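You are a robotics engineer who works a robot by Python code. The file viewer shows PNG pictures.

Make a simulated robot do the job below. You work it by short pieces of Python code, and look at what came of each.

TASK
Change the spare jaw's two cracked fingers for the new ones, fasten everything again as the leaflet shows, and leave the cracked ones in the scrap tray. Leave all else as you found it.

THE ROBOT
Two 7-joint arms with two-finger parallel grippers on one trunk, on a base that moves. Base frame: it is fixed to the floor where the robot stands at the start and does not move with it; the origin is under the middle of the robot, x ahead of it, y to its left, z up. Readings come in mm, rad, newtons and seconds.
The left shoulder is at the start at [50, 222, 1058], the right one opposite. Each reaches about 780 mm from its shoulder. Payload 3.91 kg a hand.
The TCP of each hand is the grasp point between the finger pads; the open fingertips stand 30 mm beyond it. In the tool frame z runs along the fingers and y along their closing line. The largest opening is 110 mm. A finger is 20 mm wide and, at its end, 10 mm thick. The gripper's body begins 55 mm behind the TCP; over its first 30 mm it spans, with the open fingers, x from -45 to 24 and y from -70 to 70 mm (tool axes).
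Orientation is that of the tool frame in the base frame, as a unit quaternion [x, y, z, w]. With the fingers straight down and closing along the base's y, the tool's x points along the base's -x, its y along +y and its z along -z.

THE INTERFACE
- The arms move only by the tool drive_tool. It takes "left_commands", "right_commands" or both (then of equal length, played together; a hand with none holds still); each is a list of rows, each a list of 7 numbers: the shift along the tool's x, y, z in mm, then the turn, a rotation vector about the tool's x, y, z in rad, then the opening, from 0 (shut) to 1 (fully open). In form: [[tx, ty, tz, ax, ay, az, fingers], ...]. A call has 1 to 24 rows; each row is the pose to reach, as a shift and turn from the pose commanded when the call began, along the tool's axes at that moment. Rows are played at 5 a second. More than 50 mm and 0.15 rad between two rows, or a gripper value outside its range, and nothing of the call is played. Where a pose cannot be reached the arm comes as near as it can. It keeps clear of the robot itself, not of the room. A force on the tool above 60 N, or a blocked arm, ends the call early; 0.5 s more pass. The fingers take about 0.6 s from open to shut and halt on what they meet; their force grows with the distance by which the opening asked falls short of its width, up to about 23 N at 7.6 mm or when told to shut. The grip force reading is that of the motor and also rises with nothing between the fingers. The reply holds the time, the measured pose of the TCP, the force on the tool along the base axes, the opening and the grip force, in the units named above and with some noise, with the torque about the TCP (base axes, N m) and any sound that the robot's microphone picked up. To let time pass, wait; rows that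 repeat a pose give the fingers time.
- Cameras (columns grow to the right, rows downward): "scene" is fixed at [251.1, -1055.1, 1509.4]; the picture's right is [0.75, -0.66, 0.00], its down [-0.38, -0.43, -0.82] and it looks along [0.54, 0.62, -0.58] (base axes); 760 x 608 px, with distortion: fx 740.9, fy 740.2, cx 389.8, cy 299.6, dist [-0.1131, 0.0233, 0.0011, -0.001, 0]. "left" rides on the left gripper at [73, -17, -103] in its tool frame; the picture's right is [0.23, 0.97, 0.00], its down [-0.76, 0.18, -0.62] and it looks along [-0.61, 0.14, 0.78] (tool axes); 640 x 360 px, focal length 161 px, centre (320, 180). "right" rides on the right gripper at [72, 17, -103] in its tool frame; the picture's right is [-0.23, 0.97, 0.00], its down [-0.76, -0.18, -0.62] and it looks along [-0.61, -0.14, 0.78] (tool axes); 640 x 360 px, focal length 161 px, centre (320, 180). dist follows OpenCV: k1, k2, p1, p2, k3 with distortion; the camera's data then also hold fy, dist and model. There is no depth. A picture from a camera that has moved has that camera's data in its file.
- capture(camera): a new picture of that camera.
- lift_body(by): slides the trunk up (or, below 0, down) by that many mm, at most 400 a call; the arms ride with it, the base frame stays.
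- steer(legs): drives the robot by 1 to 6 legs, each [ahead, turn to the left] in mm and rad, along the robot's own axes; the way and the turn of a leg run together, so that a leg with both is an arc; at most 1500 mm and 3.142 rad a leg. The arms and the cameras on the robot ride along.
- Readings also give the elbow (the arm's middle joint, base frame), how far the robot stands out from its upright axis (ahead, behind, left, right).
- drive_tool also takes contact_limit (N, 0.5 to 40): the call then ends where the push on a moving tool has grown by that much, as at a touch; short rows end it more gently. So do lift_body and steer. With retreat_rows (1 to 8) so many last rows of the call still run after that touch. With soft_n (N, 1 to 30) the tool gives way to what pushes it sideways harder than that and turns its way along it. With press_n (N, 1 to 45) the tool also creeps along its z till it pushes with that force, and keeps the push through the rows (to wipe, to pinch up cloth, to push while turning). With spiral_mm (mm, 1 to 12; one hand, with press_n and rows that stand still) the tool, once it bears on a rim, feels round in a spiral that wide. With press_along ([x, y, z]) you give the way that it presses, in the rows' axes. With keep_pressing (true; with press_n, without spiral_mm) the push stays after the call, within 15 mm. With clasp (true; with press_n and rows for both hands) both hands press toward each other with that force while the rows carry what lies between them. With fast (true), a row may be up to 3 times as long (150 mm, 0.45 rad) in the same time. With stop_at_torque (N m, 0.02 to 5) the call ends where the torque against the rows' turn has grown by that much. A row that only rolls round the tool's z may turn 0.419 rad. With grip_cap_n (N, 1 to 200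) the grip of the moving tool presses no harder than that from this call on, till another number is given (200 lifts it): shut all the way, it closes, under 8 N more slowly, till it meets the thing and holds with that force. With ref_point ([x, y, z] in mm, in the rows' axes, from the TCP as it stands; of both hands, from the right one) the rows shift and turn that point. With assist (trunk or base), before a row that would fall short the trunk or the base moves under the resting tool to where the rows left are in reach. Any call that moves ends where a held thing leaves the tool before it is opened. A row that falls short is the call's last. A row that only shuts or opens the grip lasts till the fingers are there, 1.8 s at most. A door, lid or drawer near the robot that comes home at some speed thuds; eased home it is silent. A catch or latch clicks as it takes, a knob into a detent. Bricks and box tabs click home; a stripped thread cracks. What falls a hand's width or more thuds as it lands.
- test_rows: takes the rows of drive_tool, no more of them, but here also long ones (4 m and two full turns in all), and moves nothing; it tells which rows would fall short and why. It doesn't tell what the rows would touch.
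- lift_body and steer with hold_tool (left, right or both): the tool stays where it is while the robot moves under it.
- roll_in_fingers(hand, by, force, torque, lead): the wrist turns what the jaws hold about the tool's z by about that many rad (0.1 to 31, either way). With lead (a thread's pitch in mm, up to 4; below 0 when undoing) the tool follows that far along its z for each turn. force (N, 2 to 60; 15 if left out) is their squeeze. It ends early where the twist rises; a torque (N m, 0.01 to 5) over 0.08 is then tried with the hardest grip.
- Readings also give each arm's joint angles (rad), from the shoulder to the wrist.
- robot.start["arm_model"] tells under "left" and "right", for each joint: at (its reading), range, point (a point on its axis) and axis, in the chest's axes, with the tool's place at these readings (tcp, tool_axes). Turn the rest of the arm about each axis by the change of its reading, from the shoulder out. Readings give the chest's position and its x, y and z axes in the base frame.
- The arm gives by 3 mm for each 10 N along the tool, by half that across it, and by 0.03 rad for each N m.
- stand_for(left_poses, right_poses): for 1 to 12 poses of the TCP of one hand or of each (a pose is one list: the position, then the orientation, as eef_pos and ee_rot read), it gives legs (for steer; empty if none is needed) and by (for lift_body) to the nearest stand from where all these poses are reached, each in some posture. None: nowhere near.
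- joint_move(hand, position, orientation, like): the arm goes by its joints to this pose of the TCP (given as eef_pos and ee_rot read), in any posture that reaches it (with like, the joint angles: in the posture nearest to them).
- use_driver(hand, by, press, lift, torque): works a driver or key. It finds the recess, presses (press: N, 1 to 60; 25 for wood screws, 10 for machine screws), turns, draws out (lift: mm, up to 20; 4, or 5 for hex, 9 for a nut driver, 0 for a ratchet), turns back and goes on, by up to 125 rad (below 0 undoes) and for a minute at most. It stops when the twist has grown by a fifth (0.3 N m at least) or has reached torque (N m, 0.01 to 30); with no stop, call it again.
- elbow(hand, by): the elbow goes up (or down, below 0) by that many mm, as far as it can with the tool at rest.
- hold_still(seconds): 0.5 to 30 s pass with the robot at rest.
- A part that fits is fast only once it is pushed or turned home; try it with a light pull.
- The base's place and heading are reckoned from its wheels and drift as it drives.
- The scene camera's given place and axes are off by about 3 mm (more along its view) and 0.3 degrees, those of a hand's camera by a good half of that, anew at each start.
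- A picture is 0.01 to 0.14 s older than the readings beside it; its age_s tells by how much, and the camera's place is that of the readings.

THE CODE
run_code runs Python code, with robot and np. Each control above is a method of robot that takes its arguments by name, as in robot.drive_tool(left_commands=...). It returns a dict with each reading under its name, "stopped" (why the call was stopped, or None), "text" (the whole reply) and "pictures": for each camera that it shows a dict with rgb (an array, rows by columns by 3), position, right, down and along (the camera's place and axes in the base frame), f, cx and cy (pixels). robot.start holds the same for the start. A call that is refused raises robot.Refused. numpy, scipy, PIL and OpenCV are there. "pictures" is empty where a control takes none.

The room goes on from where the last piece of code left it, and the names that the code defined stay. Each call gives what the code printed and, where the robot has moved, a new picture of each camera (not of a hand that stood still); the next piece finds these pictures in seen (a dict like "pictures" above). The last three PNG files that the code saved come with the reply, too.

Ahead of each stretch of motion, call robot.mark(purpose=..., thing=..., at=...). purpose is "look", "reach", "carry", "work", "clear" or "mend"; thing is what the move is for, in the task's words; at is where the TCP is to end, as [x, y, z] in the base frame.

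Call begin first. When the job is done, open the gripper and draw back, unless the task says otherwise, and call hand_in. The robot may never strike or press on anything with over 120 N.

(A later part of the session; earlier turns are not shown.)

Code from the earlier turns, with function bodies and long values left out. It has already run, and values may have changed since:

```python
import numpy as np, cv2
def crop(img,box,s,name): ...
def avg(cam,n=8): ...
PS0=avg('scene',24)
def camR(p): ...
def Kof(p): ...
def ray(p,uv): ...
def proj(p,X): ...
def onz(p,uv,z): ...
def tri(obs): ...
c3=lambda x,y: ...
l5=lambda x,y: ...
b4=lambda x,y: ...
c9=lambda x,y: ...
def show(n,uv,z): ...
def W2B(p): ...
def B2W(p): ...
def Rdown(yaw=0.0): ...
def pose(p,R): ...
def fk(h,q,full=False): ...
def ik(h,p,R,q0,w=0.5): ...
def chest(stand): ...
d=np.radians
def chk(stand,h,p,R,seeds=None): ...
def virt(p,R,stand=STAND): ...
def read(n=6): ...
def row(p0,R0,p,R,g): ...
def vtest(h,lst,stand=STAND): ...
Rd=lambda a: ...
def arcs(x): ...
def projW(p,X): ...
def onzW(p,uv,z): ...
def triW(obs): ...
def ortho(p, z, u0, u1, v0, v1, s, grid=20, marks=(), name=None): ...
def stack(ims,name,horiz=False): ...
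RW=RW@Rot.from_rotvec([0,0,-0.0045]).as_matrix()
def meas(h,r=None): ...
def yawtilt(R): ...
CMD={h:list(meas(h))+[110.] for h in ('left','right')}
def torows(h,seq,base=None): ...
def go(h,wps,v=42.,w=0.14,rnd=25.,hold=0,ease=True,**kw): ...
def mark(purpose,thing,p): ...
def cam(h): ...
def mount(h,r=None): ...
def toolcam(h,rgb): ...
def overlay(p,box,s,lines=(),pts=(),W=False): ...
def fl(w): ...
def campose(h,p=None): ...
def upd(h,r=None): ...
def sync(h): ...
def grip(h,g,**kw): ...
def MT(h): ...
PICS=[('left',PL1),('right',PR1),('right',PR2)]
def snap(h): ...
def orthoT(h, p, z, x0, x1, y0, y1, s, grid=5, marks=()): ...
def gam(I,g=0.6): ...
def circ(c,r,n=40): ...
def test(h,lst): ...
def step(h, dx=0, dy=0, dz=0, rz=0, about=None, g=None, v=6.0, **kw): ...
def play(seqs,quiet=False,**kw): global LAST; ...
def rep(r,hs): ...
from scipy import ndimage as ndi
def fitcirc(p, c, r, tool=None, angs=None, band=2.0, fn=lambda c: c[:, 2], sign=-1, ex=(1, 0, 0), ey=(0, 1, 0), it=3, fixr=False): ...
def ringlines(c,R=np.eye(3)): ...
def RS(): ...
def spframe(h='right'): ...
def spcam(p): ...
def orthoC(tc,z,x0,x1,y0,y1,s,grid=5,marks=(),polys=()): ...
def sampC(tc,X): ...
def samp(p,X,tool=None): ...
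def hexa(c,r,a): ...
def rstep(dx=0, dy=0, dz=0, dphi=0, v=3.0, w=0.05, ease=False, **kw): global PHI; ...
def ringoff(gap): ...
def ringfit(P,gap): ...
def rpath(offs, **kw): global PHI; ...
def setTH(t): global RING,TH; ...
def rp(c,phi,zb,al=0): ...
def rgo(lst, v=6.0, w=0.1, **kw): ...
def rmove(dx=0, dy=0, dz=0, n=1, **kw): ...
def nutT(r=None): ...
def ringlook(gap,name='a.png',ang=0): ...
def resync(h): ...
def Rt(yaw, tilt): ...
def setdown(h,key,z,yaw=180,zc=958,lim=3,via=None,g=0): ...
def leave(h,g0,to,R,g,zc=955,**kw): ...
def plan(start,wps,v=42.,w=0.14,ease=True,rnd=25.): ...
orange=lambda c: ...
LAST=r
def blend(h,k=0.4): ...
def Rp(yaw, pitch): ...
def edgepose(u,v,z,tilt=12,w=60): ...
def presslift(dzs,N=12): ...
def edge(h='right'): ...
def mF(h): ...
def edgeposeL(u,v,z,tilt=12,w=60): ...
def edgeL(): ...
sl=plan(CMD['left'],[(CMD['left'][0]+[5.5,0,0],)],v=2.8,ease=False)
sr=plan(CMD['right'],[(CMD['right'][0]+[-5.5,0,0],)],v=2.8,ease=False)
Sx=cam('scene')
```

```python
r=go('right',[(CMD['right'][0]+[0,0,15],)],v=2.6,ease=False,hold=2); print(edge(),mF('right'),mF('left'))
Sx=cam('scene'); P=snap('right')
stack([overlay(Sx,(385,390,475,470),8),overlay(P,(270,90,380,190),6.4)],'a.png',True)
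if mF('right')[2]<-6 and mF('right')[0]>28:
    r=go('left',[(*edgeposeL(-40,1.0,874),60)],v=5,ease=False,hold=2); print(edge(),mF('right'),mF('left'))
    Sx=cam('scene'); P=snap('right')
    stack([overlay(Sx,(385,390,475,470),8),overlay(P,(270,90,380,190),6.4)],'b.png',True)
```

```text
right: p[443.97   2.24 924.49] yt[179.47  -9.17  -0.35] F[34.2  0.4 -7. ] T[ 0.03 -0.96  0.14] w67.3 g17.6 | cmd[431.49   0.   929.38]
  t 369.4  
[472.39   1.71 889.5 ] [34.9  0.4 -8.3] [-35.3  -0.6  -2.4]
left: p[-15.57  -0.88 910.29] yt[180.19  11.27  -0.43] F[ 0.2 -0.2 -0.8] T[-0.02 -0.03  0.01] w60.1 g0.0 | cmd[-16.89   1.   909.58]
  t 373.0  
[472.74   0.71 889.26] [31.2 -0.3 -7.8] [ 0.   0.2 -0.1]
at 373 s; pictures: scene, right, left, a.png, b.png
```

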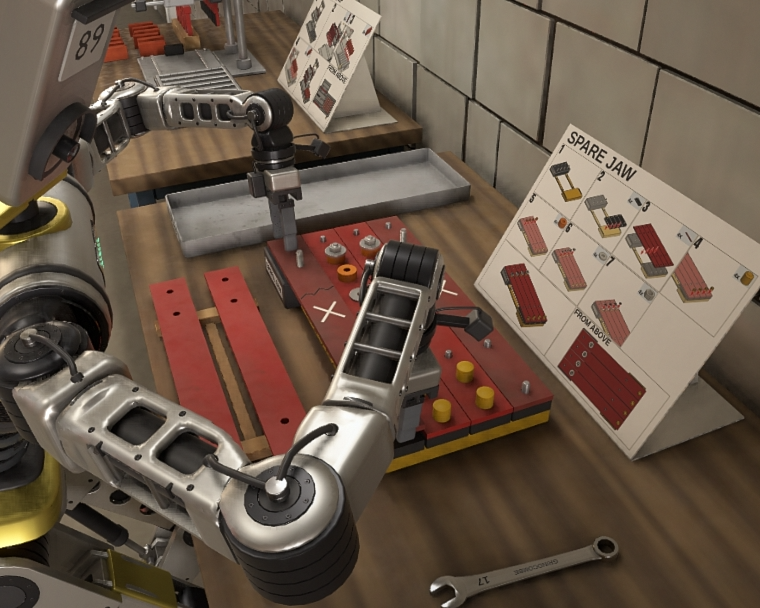

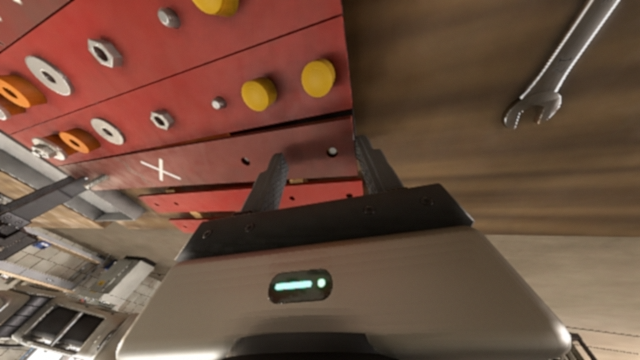

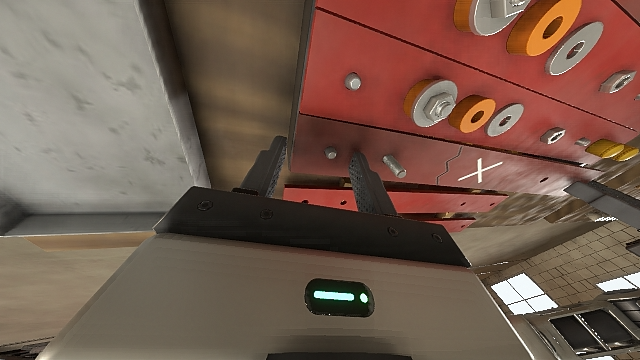

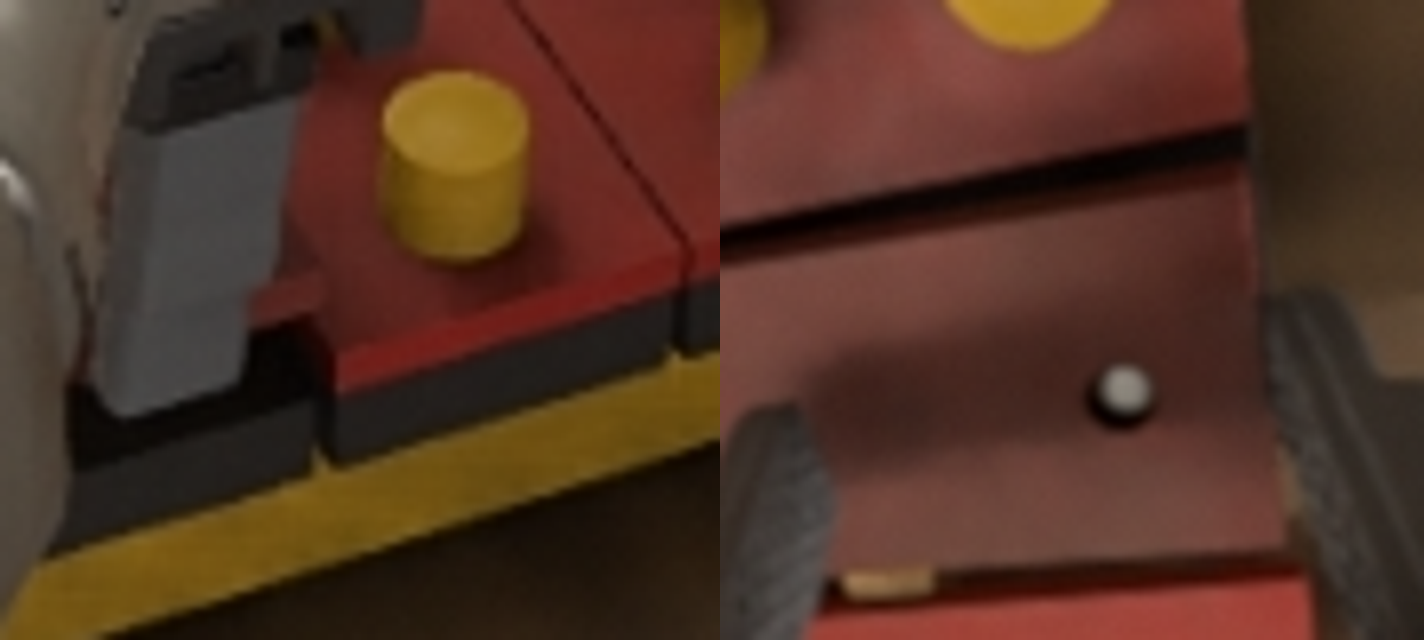

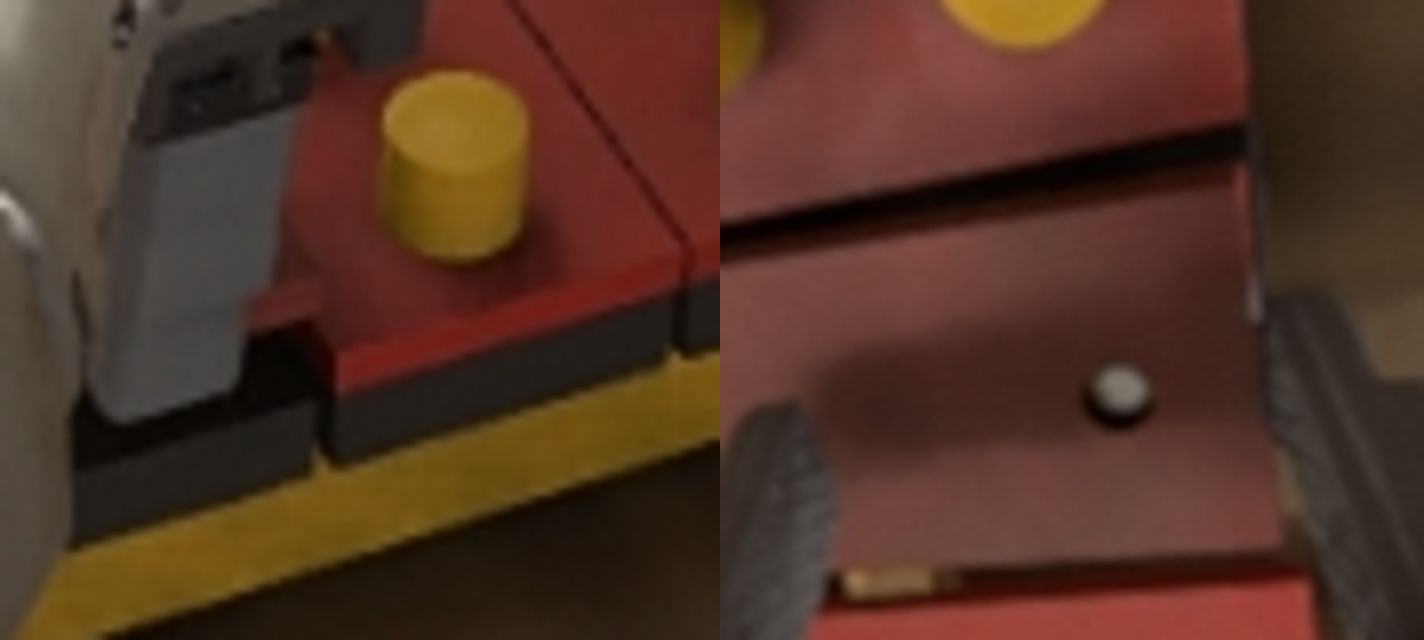

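```python
p=CMD['left'][0].copy()
mark('reach','near cracked finger',[220,0.5,909])
go('left',[([p[0],p[1],965],None,60),([220,0.5,965],Rp(90,2),76),([220,0.5,922],),([220,0.5,914],)],v=42,rnd=18,hold=1); print(edge(),mF('right'))
blend('left',0.6)
sl=plan(CMD['left'],[([220,0.5,909.3],)],v=2.6,ease=False); sr=plan(CMD['right'],[(CMD['right'][0]+[0,0,3],)],v=1.6,ease=False)
play({'left':sl,'right':sr})
grip('left',0); print(edge(),mF('right'))
Q=snap('left'); P=snap('right')
stack([overlay(Q,(240,90,400,220),5),overlay(P,(90,100,400,220),3.2)],'a.png',True)
```

```text
left: p[220.89   0.7  913.45] yt[90.52  1.52 -0.25] F[-0.6 -0.1 -0.1] T[ 0.   -0.01  0.02] w76.2 g0.0 | cmd[220.    0.5 914. ]
  t 377.7  
[472.78   0.74 889.13] [31.4  0.  -8.1]
left: p[220.19  -0.49 909.71] yt[90.6   1.61 -0.33] F[ 0.3 -0.1 -0.9] T[ 0.02 -0.03  0.03] w76.2 g0.1 | cmd[220.    0.5 909.3]
right: p[444.84   0.17 926.86] yt[179.53 -10.01  -0.3 ] F[30.1  0.  -8.6] T[ 0.04 -0.83  0.08] w66.1 g16.2 | cmd[431.49   0.   932.38]
  t 378.7  
left: p[220.11   0.85 909.77] yt[89.95  1.61 -0.47] F[ 1.4 -0.9  0.9] T[-0.23 -0.05 -0.05] w57.8 g22.9 | cmd[220.    0.5 909.3]
  t 380.5  
[472.65   0.62 892.6 ] [31.  -0.3 -8.1]
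at 381 s; pictures: scene, right, left, a.png
```

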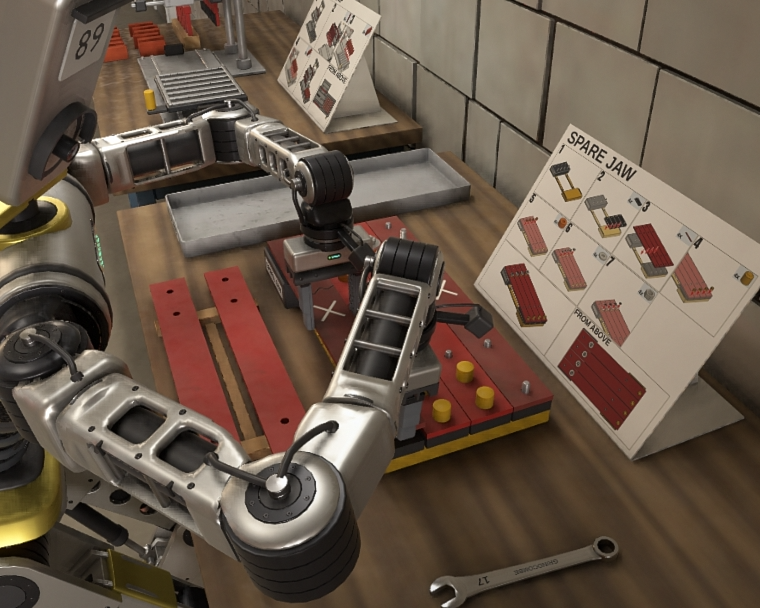

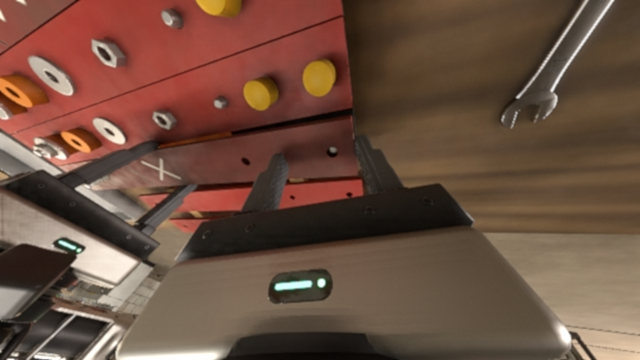

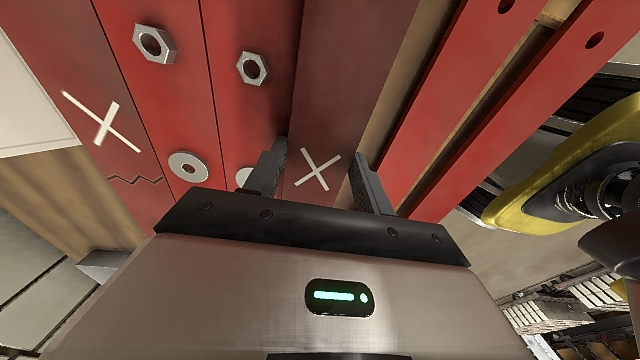

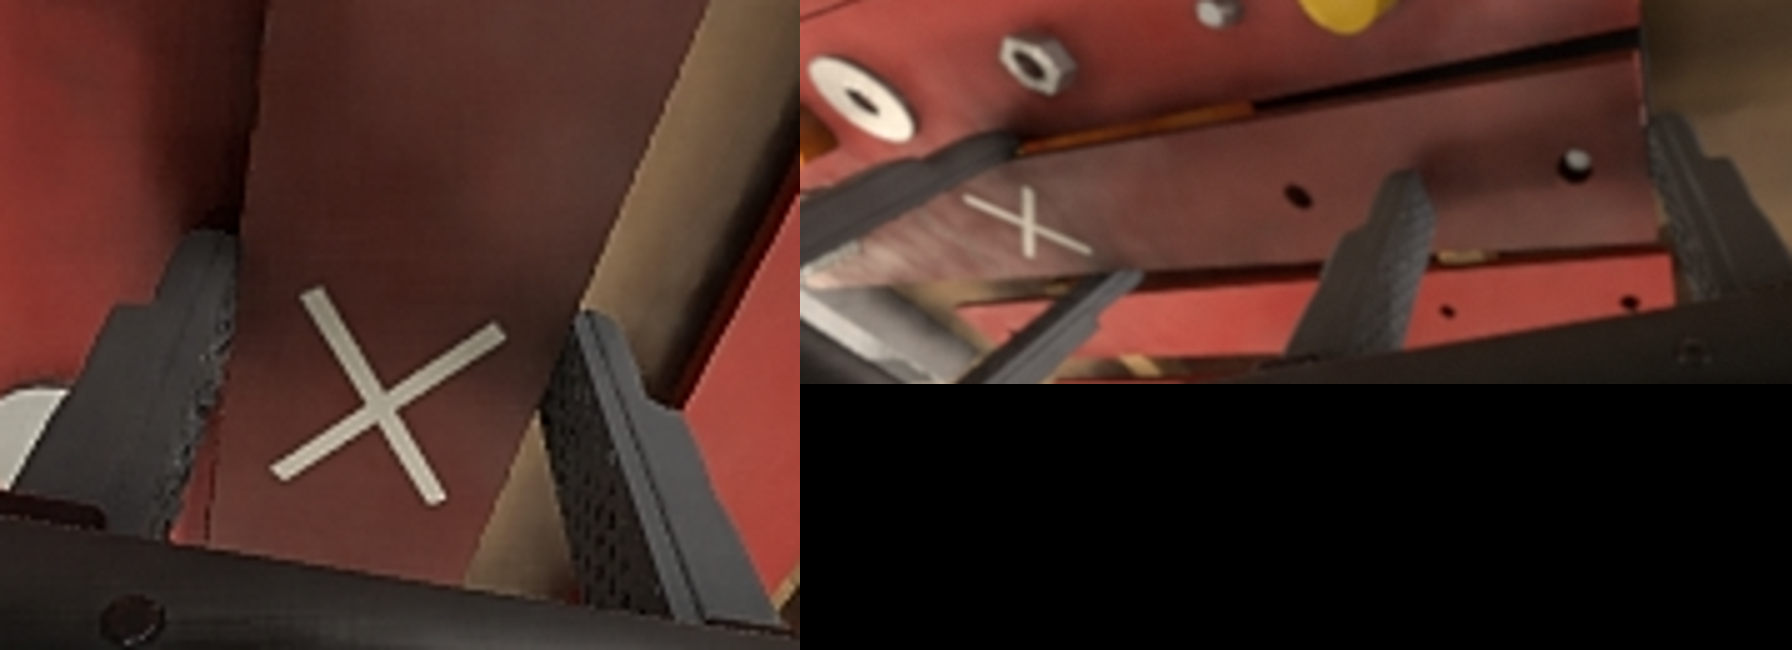

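```python
mark('carry','near cracked finger',[220,0.5,960])
go('left',[(CMD['left'][0]+[0,0,6],)],v=2,ease=False,hold=2); print(edge(),mF('right'),mF('left'))
e=edge()
sr=plan(CMD['right'],[(*edgepose(480,e[1],e[2]),60)],v=5,ease=False); sl=plan(CMD['left'],[(CMD['left'][0]+[0,0,1.5],)],v=1.6,ease=False)
play({'left':sl,'right':sr+[sr[-1]]*2}); print(mF('left'))
Q2=snap('left'); P=snap('right')
stack([overlay(Q,(260,110,390,210),6),overlay(Q2,(260,110,390,210),6)],'a.png',True)
overlay(P,(90,100,400,220),4).save('b.png')
```

```text
left: p[221.12   1.02 910.32] yt[89.95  1.75 -0.32] F[  2.7   0.5 -12.7] T[ 0.   -0.09 -0.08] w57.8 g22.9 | cmd[220.    0.5 915.3]
  t 382.1  
[472.65   1.34 894.67] [30.2 -0.5 -2.8] [  2.7   0.9 -12.7]
left: p[219.41   0.66 910.25] yt[89.76  1.96 -0.08] F[  4.8   1.5 -16.7] T[ 0.03 -0.09 -0.13] w57.8 g23.2 | cmd[220.    0.5 916.8]
right: p[458.24   2.81 930.49] yt[180.04 -12.34  -0.17] F[-0.9 -0.5  0. ] T[ 0.02 -0.    0.01] w59.5 g0.0 | cmd[456.89   1.34 930.26]
  t 384.6  
[  5.8   1.4 -15.6]
at 385 s; pictures: scene, right, a.png, b.png
```

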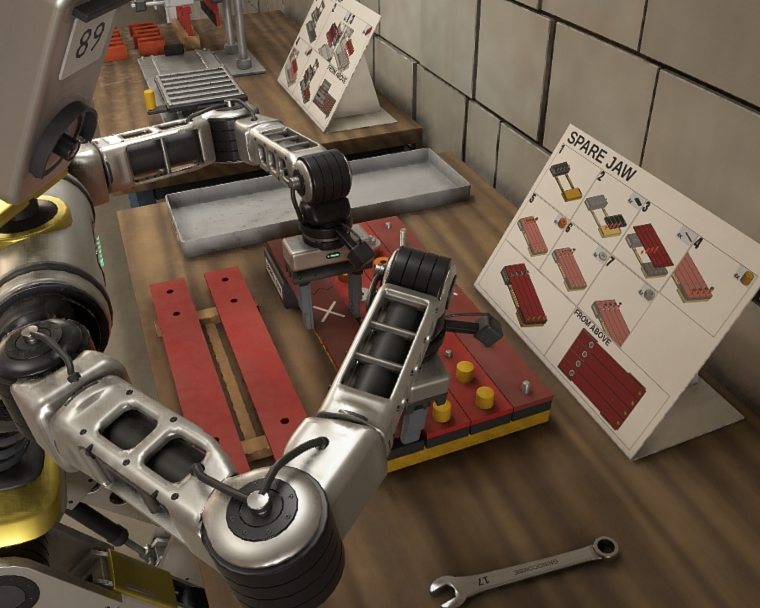

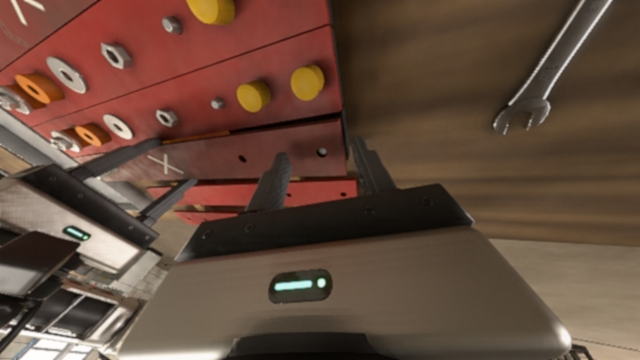

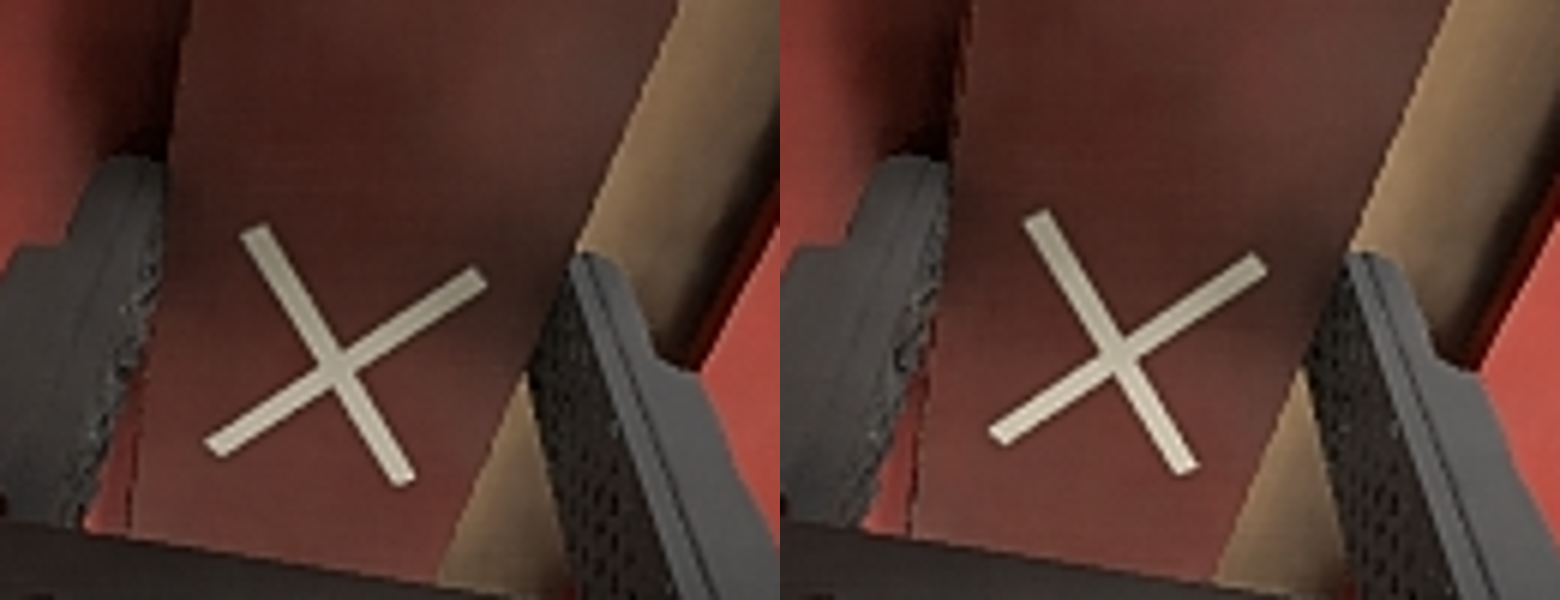

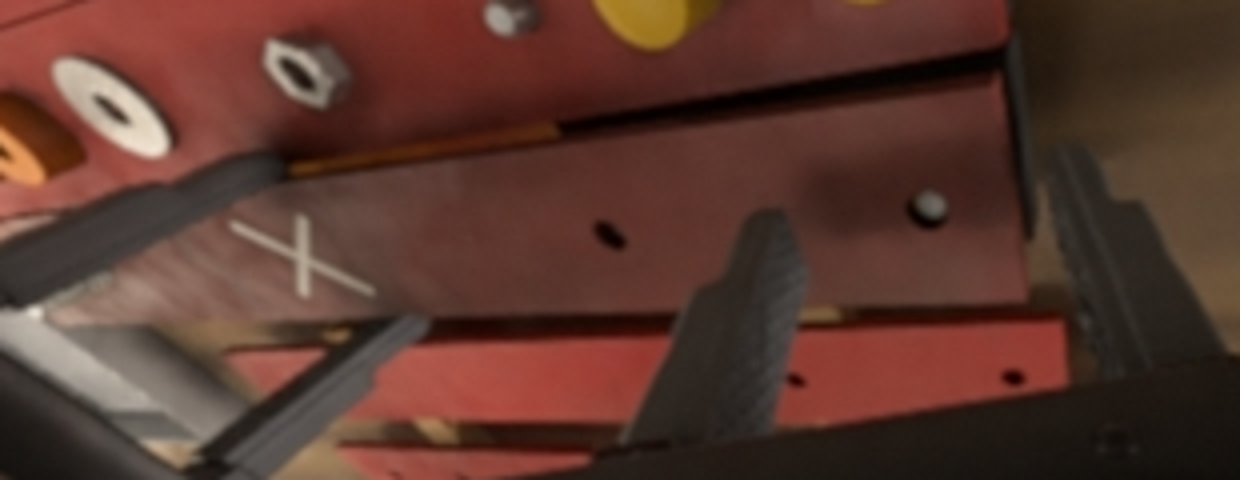

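```python
def xfit(p,z=23.):
    I,raw=orthoT('left',p,z,-45,20,-26,26,8,grid=0); g=raw.astype(float).min(2); m=np.clip((g-75)/50,0,1)
    xx=20-(np.arange(g.shape[0])+.5)/8; yy=-26+(np.arange(g.shape[1])+.5)/8; X,Y=np.meshgrid(xx,yy,indexing='ij')
    m*= (abs(Y)<22)
    w=m.sum(); cx,cy=(m*X).sum()/w,(m*Y).sum()/w
    return np.array([cx,cy,np.sqrt((m*(X-cx)**2).sum()/w),np.sqrt((m*(Y-cy)**2).sum()/w)])
def edgesT(h,p,z,xs=(20,35,50,65,80)):
    out=[]
    for x in xs:
        e=[]
        for s in (-1,1):
            ys=s*np.linspace(24,35,111); c=samp(p,np.stack([np.full(111,x),ys,np.full(111,z)],1),h)
            gr=np.linalg.norm(np.gradient(ndi.gaussian_filter1d(c,4,axis=0),axis=0),axis=1); e.append(ys[gr.argmax()])
        out.append(e)
    return np.array(out)
for pp in (Q,Q2): print(xfit(pp)); print(edgesT('left',pp,23.).T)
stack([orthoT('left',Q,23,-50,90,-45,45,6,10),orthoT('left',Q2,23,-50,90,-45,45,6,10)],'a.png',True)
```

```text
[-18.07   0.64  12.22   9.9 ]
[[-29.7 -29.1 -29.4 -29.1 -29.4]
 [ 30.1  30.4  30.6  30.4  30.8]]
[-15.05   0.37  12.39   9.93]
[[-29.7 -29.2 -28.8 -29.  -28.9]
 [ 29.1  29.2  29.1  29.   29.5]]
at 385 s; pictures: a.png
```

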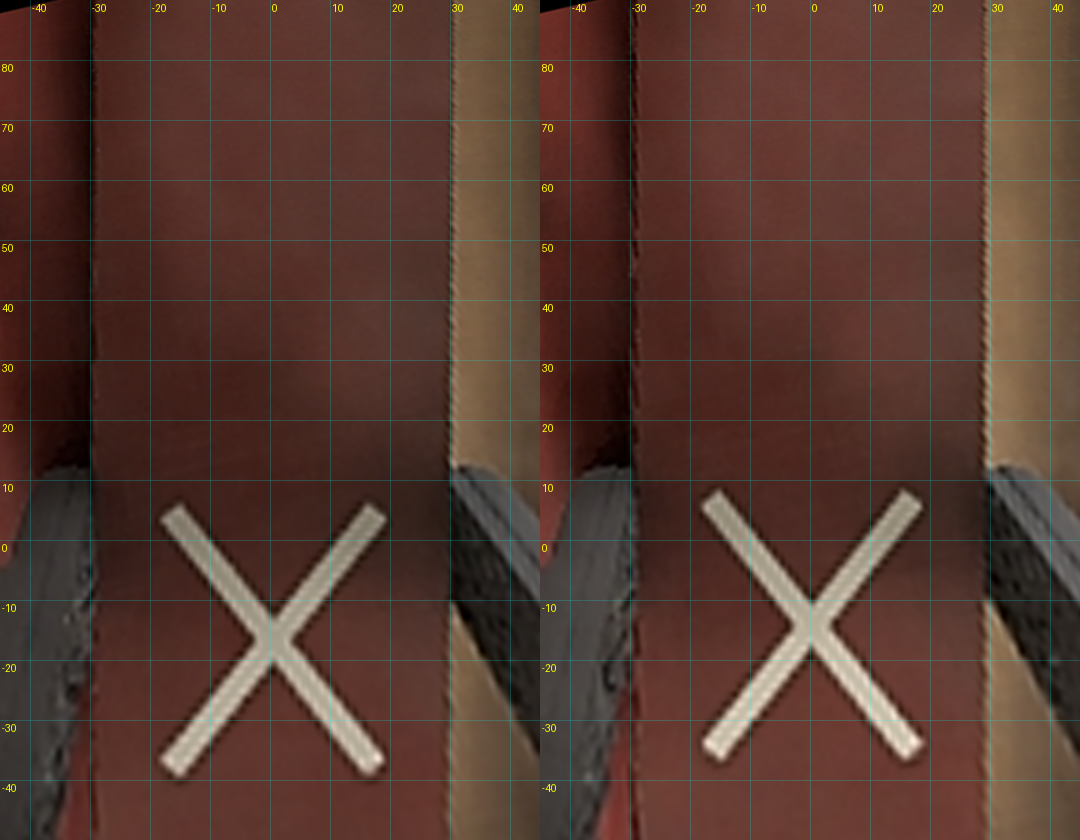

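```python
Qn=cam('left'); print(xfit(Qn),edgesT('left',Qn,23.).T)
Sx=cam('scene')
stack([overlay(Q,(470,90,640,300),4),overlay(Sx,(0,380,240,608),3.7)],'a.png',True)
PY=[p for h,p in PICS if h=='left' and abs(yawtilt(campose('left',p)[1])[0]-256)<3][0]
PZ=[p for h,p in PICS if h=='right' and abs(yawtilt(campose('right',p)[1])[0]-277)<3][0]
stack([overlay(PY,(0,80,200,300),4),overlay(PZ,(0,60,200,280),4)],'b.png',True)
print(B2W(PY['position']),B2W(PZ['position']),B2W(Q['position']))
```

```text
[-15.43   0.38  12.2    9.8 ] [[-29.7 -29.2 -28.8 -29.  -28.9]
 [ 29.2  29.2  29.1  29.   29.5]]
[ -11.52    2.45 1040.7 ] [  53.34   16.73 1038.6 ] [ 289.18   19.09 1015.3 ]
at 385 s; pictures: a.png, b.png
```

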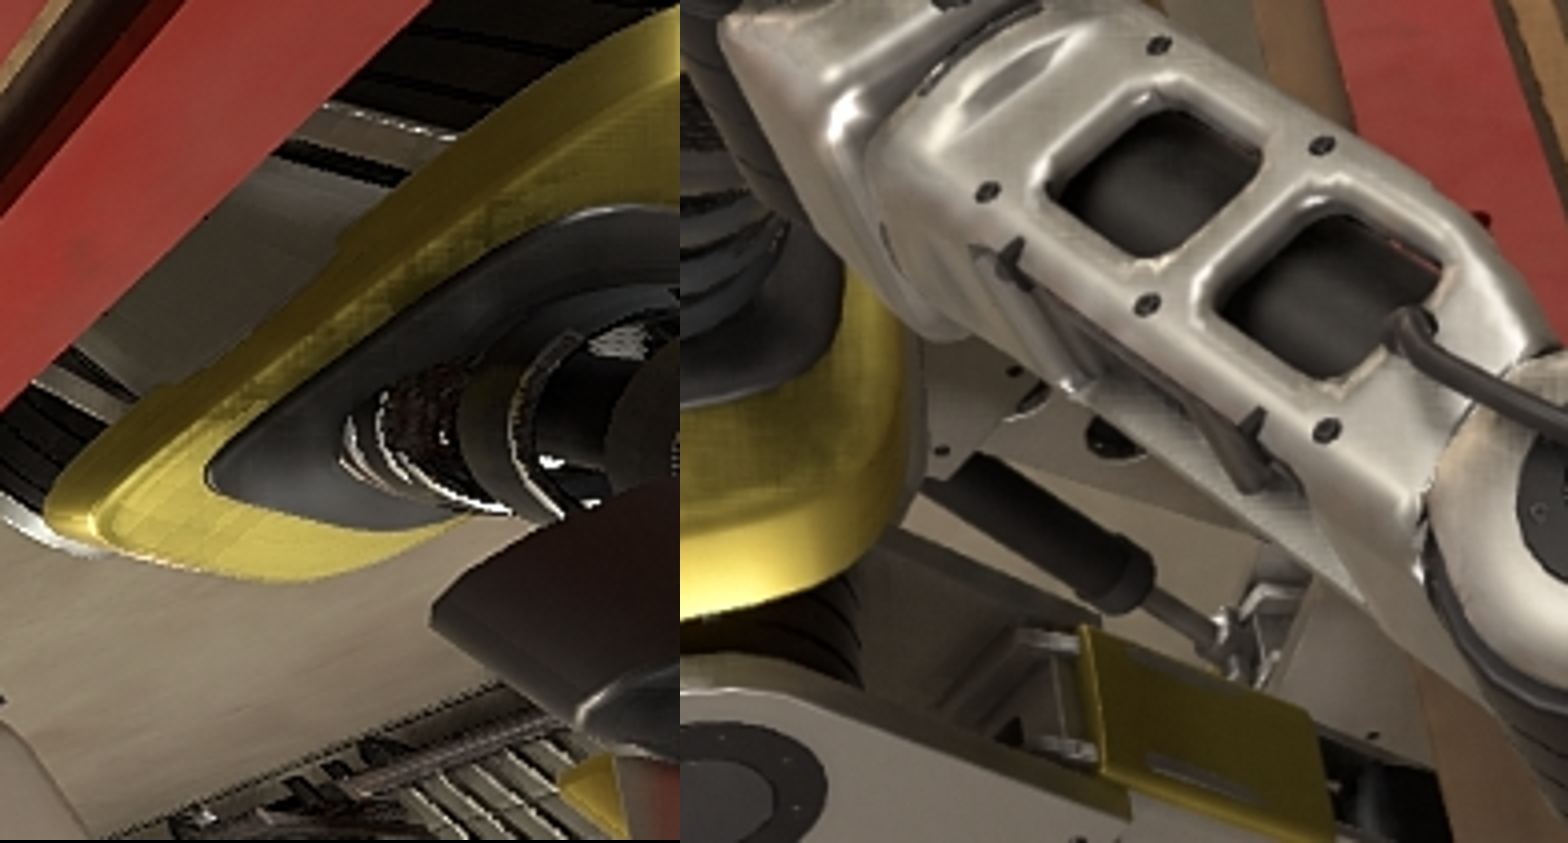

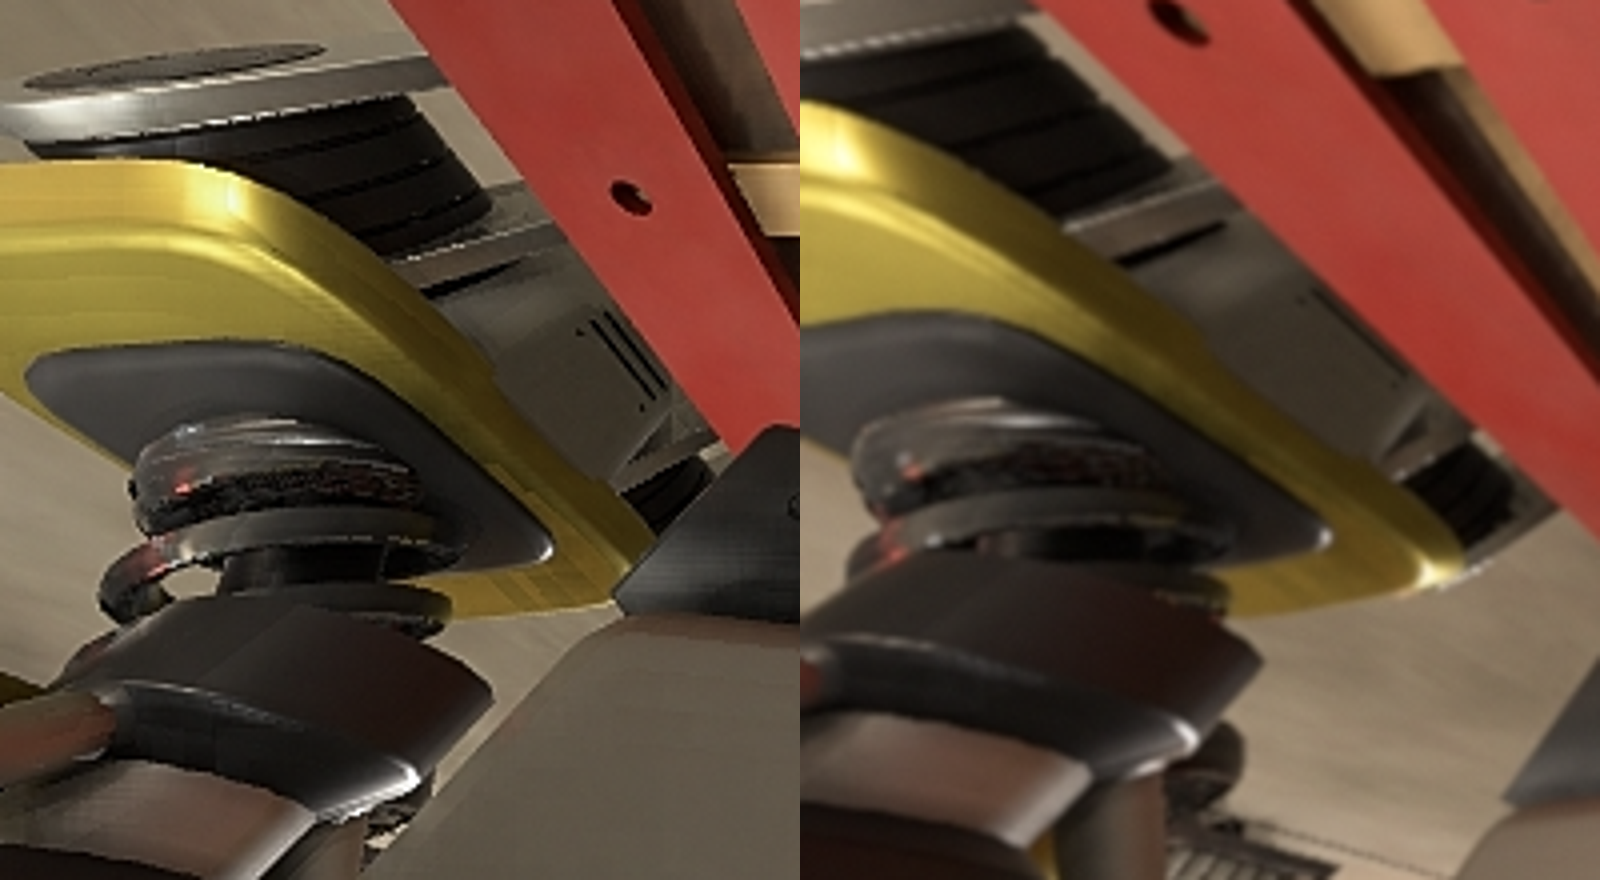

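```python
fy=lambda x,y:(x/4,80+y/4); fz=lambda x,y:((x-800)/4,60+y/4); fq=lambda x,y:(470+x/4,90+y/4); fs=lambda x,y:((x-680)/3.7,380+y/3.7)
print('dark R',triW([(PY,fy(552,550)),(PZ,fz(1330,540)),(Q,fq(605,208))]))
print('dark L',triW([(PY,fy(300,348)),(PZ,fz(985,318)),(Q,fq(207,478))]))
print('notch L',triW([(PY,fy(497,378)),(PZ,fz(1203,352)),(Q,fq(165,388))]))
print('notch R',triW([(PY,fy(575,470)),(PZ,fz(1325,450)),(Q,fq(338,245))]))
print('yellow L',triW([(PY,fy(232,168)),(PZ,fz(850,115)),(Q,fq(45,510))]))
print('yellow R',triW([(PZ,fz(1465,560)),(Sx,fs(890,540))]))
print('chest low',triW([(PY,fy(495,695)),(PZ,fz(1263,660))]),triW([(PY,fy(385,600)),(PZ,fz(1175,570))]))
print(B2W(LAST['chest position']),np.degrees(LAST['robot x, y, heading'][2]-np.arctan2(RW[1,1],RW[0,1])))
```

```text
dark R (array([ 294.24, -430.03,  800.83]), [1.9, 3.6, 1.6])
dark L (array([ 147.37, -429.4 ,  802.15]), [5.1, 3.8, 1.5])
notch L (array([ 180.87, -389.49,  782.54]), [2.9, 1.6, 2.1])
notch R (array([ 256.18, -415.88,  768.37]), [4.5, 1.9, 3.3])
yellow L (array([  81.28, -431.54,  768.18]), [5.9, 4.5, 2.2])
yellow R (array([ 350.66, -412.37,  772.52]), [0.7, 0.7])
chest low (array([ 253.57, -330.07,  905.84]), [3.8, 3.8]) (array([ 246.45, -412.2 ,  861.26]), [8.0, 8.0])
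[ 219.72 -394.17 1061.3 ] 0.01782918713461596
at 385 s; pictures: none, as the robot has not moved
```

```python
def platepose(c,psi,z,uh,yaw0):
    # plate centre c, turned psi (ccw) from its place on the jaw; hand at uh along it
    return np.array([c[0]+(uh-220)*np.cos(d(psi)),c[1]+(uh-220)*np.sin(d(psi)),z]),Rd(yaw0+psi)
def evalstand(stand,c,psi,z,uL,uR,yL,yR):
    out=[]
    for h,uh,y in (('left',uL,yL),('right',uR,yR)):
        p,R=platepose(c,psi,z,uh,y); q,e=chk(stand,h,p,R,seeds=[[1.7,0.4,-1.6,1.3,-1.3,1.5,0],[1.7,0.4,-1.6,1.3,-1.3,1.5,2.],[1.7,0.4,-1.6,1.3,-1.3,1.5,-2.]]); out.append(f'{h[0]} e{e:.0f} q2 {q[1]:.2f} q4 {q[3]:.2f} q7 {q[6]:.2f}')
    return ' | '.join(out)
for stand in [(40,-390,d(10),1060),(20,-380,d(15),1060),(60,-370,d(20),1060),(100,-370,d(25),1060),(0,-380,d(0),1060)]:
    print(stand[:2],round(np.degrees(stand[2])))
    for c in ((-195,115),(-275,115)):
        print('   CW ',c,evalstand(stand,c,-90,870,130,425,270,270))
        print('   CCW',c,evalstand(stand,c,90,870,120,385,90,90))
S0=(219.5,-393.5,0,1060)
for c in ((220,0),(220,177),(223,-201)):
    print(c,evalstand(S0,c,0,910,130,425,270,270),'||',evalstand(S0,c,0,910,130,310,270,90))
```

```text
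(40, -390) 10
   CW  (-195, 115) l e0 q2 -0.00 q4 0.33 q7 0.15 | r e0 q2 -0.34 q4 1.28 q7 1.76
   CCW (-195, 115) l e0 q2 0.72 q4 1.81 q7 0.90 | r e107 q2 -0.39 q4 0.17 q7 0.74
   CW  (-275, 115) l e3 q2 0.04 q4 0.14 q7 -0.08 | r e44 q2 -0.39 q4 1.15 q7 1.72
   CCW (-275, 115) l e0 q2 0.90 q4 1.76 q7 0.68 | r e147 q2 -0.39 q4 0.30 q7 0.87
(20, -380) 15
   CW  (-195, 115) l e5 q2 -0.22 q4 0.14 q7 0.09 | r e0 q2 -0.18 q4 1.50 q7 1.89
   CCW (-195, 115) l e0 q2 0.56 q4 1.76 q7 0.92 | r e78 q2 -0.32 q4 0.14 q7 0.72
   CW  (-275, 115) l e8 q2 -0.08 q4 0.14 q7 -0.04 | r e10 q2 -0.39 q4 1.12 q7 1.77
   CCW (-275, 115) l e0 q2 0.74 q4 1.73 q7 0.72 | r e115 q2 -0.39 q4 0.15 q7 0.81
(60, -370) 20
   CW  (-195, 115) l e13 q2 -0.23 q4 0.14 q7 0.02 | r e0 q2 -0.22 q4 1.40 q7 1.92
   CCW (-195, 115) l e0 q2 0.55 q4 1.71 q7 0.80 | r e76 q2 -0.29 q4 0.14 q7 0.77
   CW  (-275, 115) l e19 q2 -0.10 q4 0.14 q7 -0.11 | r e19 q2 -0.39 q4 1.06 q7 1.80
   CCW (-275, 115) l e0 q2 0.71 q4 1.64 q7 0.58 | r e116 q2 -0.37 q4 0.14 q7 0.86
(100, -370) 25
   CW  (-195, 115) l e29 q2 -0.25 q4 0.14 q7 -0.05 | r e0 q2 -0.24 q4 1.27 q7 1.90
   CCW (-195, 115) l e0 q2 0.50 q4 1.59 q7 0.64 | r e81 q2 -0.25 q4 0.14 q7 0.82
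   CW  (-275, 115) l e40 q2 -0.13 q4 0.14 q7 -0.17 | r e27 q2 -0.39 q4 0.95 q7 1.78
   CCW (-275, 115) l e0 q2 0.62 q4 1.48 q7 0.41 | r e123 q2 -0.32 q4 0.14 q7 0.90
(0, -380) 0
   CW  (-195, 115) l e0 q2 0.42 q4 0.98 q7 0.54 | r e0 q2 -0.39 q4 1.36 q7 1.73
   CCW (-195, 115) l e0 q2 0.90 q4 2.02 q7 1.11 | r e115 q2 -0.39 q4 0.37 q7 0.77
   CW  (-275, 115) l e0 q2 0.57 q4 0.96 q7 0.39 | r e56 q2 -0.39 q4 1.32 q7 1.72
   CCW (-275, 115) l e0 q2 1.13 q4 2.01 q7 0.87 | r e157 q2 -0.39 q4 0.49 q7 0.90
(220, 0) l e0 q2 0.51 q4 1.91 q7 2.85 | r e0 q2 0.94 q4 2.02 q7 -0.49 || l e0 q2 0.51 q4 1.91 q7 2.85 | r e0 q2 0.52 q4 1.91 q7 2.85
(220, 177) l e0 q2 0.20 q4 0.95 q7 2.29 | r e0 q2 0.50 q4 1.08 q7 -0.99 || l e0 q2 0.20 q4 0.95 q7 2.29 | r e0 q2 0.21 q4 0.96 q7 2.28
(223, -201) l e15 q2 -0.05 q4 2.50 q7 2.51 | r e55 q2 0.99 q4 2.50 q7 -0.05 || l e15 q2 -0.05 q4 2.50 q7 2.51 | r e19 q2 0.17 q4 2.50 q7 2.99
at 385 s; pictures: none, as the robot has not moved
```

```python
resync('right'); p=CMD['right'][0].copy()
wp=[([p[0]+4,p[1],965],CMD['right'][1]),([440,0.5,965],Rp(270,2.3)),([440,0.5,916],Rp(270,2.3))]
t=test('right',wp); print(t)
if 'every row' in t:
    mark('reach','near cracked finger',[440,0.5,916])
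    go('right',[(*wp[0],60),(*wp[1],70),([440,0.5,938],)],v=30,rnd=14,hold=1); print(mF('left'))
    P=snap('right'); Q=snap('left'); print(xfit(Q),edgesT('left',Q,23.).T)
    stack([ortho(P,895.5,350,480,-50,60,7,10)],'a.png',True)
```

```text
every row is in reach
right: p[439.53   0.53 937.78] yt[270.15   2.82   0.07] F[-0.   0.1  1. ] T[-0.02  0.03  0.  ] w69.7 g0.1 | cmd[440.    0.5 938. ]
  t 388.0  
[  5.2   2.1 -17. ]
[-15.48   0.41  12.2    9.8 ] [[-29.7 -29.2 -28.9 -29.  -29. ]
 [ 29.1  29.2  29.1  29.   28.9]]
at 388 s; pictures: scene, right, a.png
```

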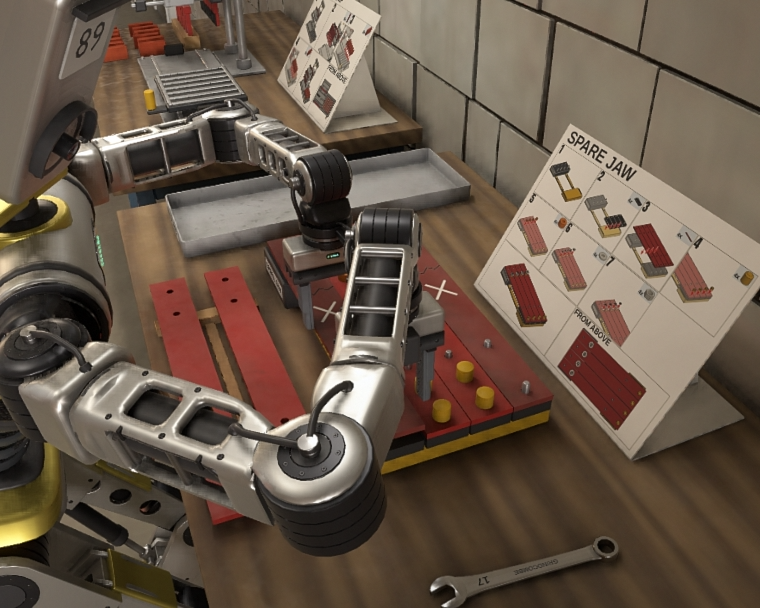

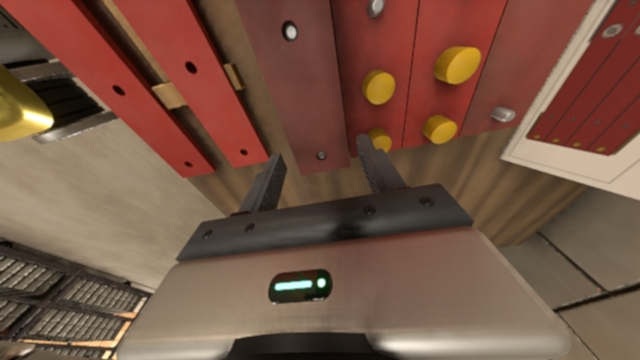

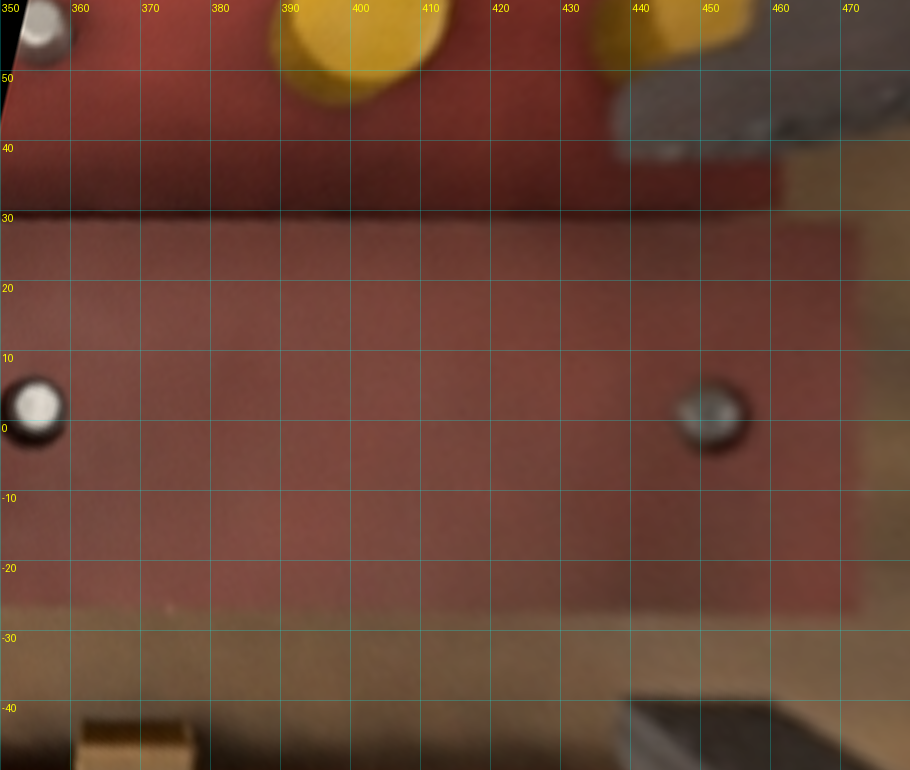

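```python
go('right',[([440,0.6,913.5],)],v=9)
grip('right',0); print(mF('left'))
P=snap('right')
print(edgesT('right',P,20.,xs=(15,30,50,70)).T)
print(test('left',[([220,0.5,965],Rp(90,2)),([170,0.5,965],Rp(180,2)),([112,0.5,965],Rp(270,3)),([112,0.5,909],Rp(270,3))]))
print(test('left',[([220,0.5,965],Rp(90,2)),([170,0.5,965],Rp(180,2)),([112,0.5,965],Rp(270,3)),([112,0.5,909],Rp(270,3)),([112,0.5,965],Rp(270,0))]))
overlay(P,(240,0,420,220),4).save('a.png')
```

```text
right: p[439.29  -0.51 913.99] yt[269.92   2.82  -0.03] F[-0.1  0.7  0.4] T[-0.03  0.01  0.  ] w69.7 g0.0 | cmd[440.    0.6 913.5]
  t 389.1  
right: p[439.2   -0.42 913.16] yt[270.06   2.53  -0.08] F[-0.3  0.8  0. ] T[ 0.04 -0.04  0.01] w57.9 g23.1 | cmd[440.    0.6 913.5]
  t 390.2  
[  5.2   1.4 -16. ]
[[-28.3 -28.5 -28.4 -28.4]
 [ 28.1  28.2  28.3  28.2]]
left hand would fall short: row 3, 4 (row 3: joint 7 at its end (1 is at the shoulder); short by 4.0 mm and 0.367 rad; another posture of the arm reaches the last pose; with assist the robot looks for a place from which the rows are in reach)
left hand would fall short: row 3, 4, 5 (row 3: joint 7 at its end (1 is at the shoulder); short by 4.0 mm and 0.367 rad; another posture of the arm reaches the last pose; with assist the robot looks for a place from which the rows are in reach)
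at 390 s; pictures: scene, right, a.png
```

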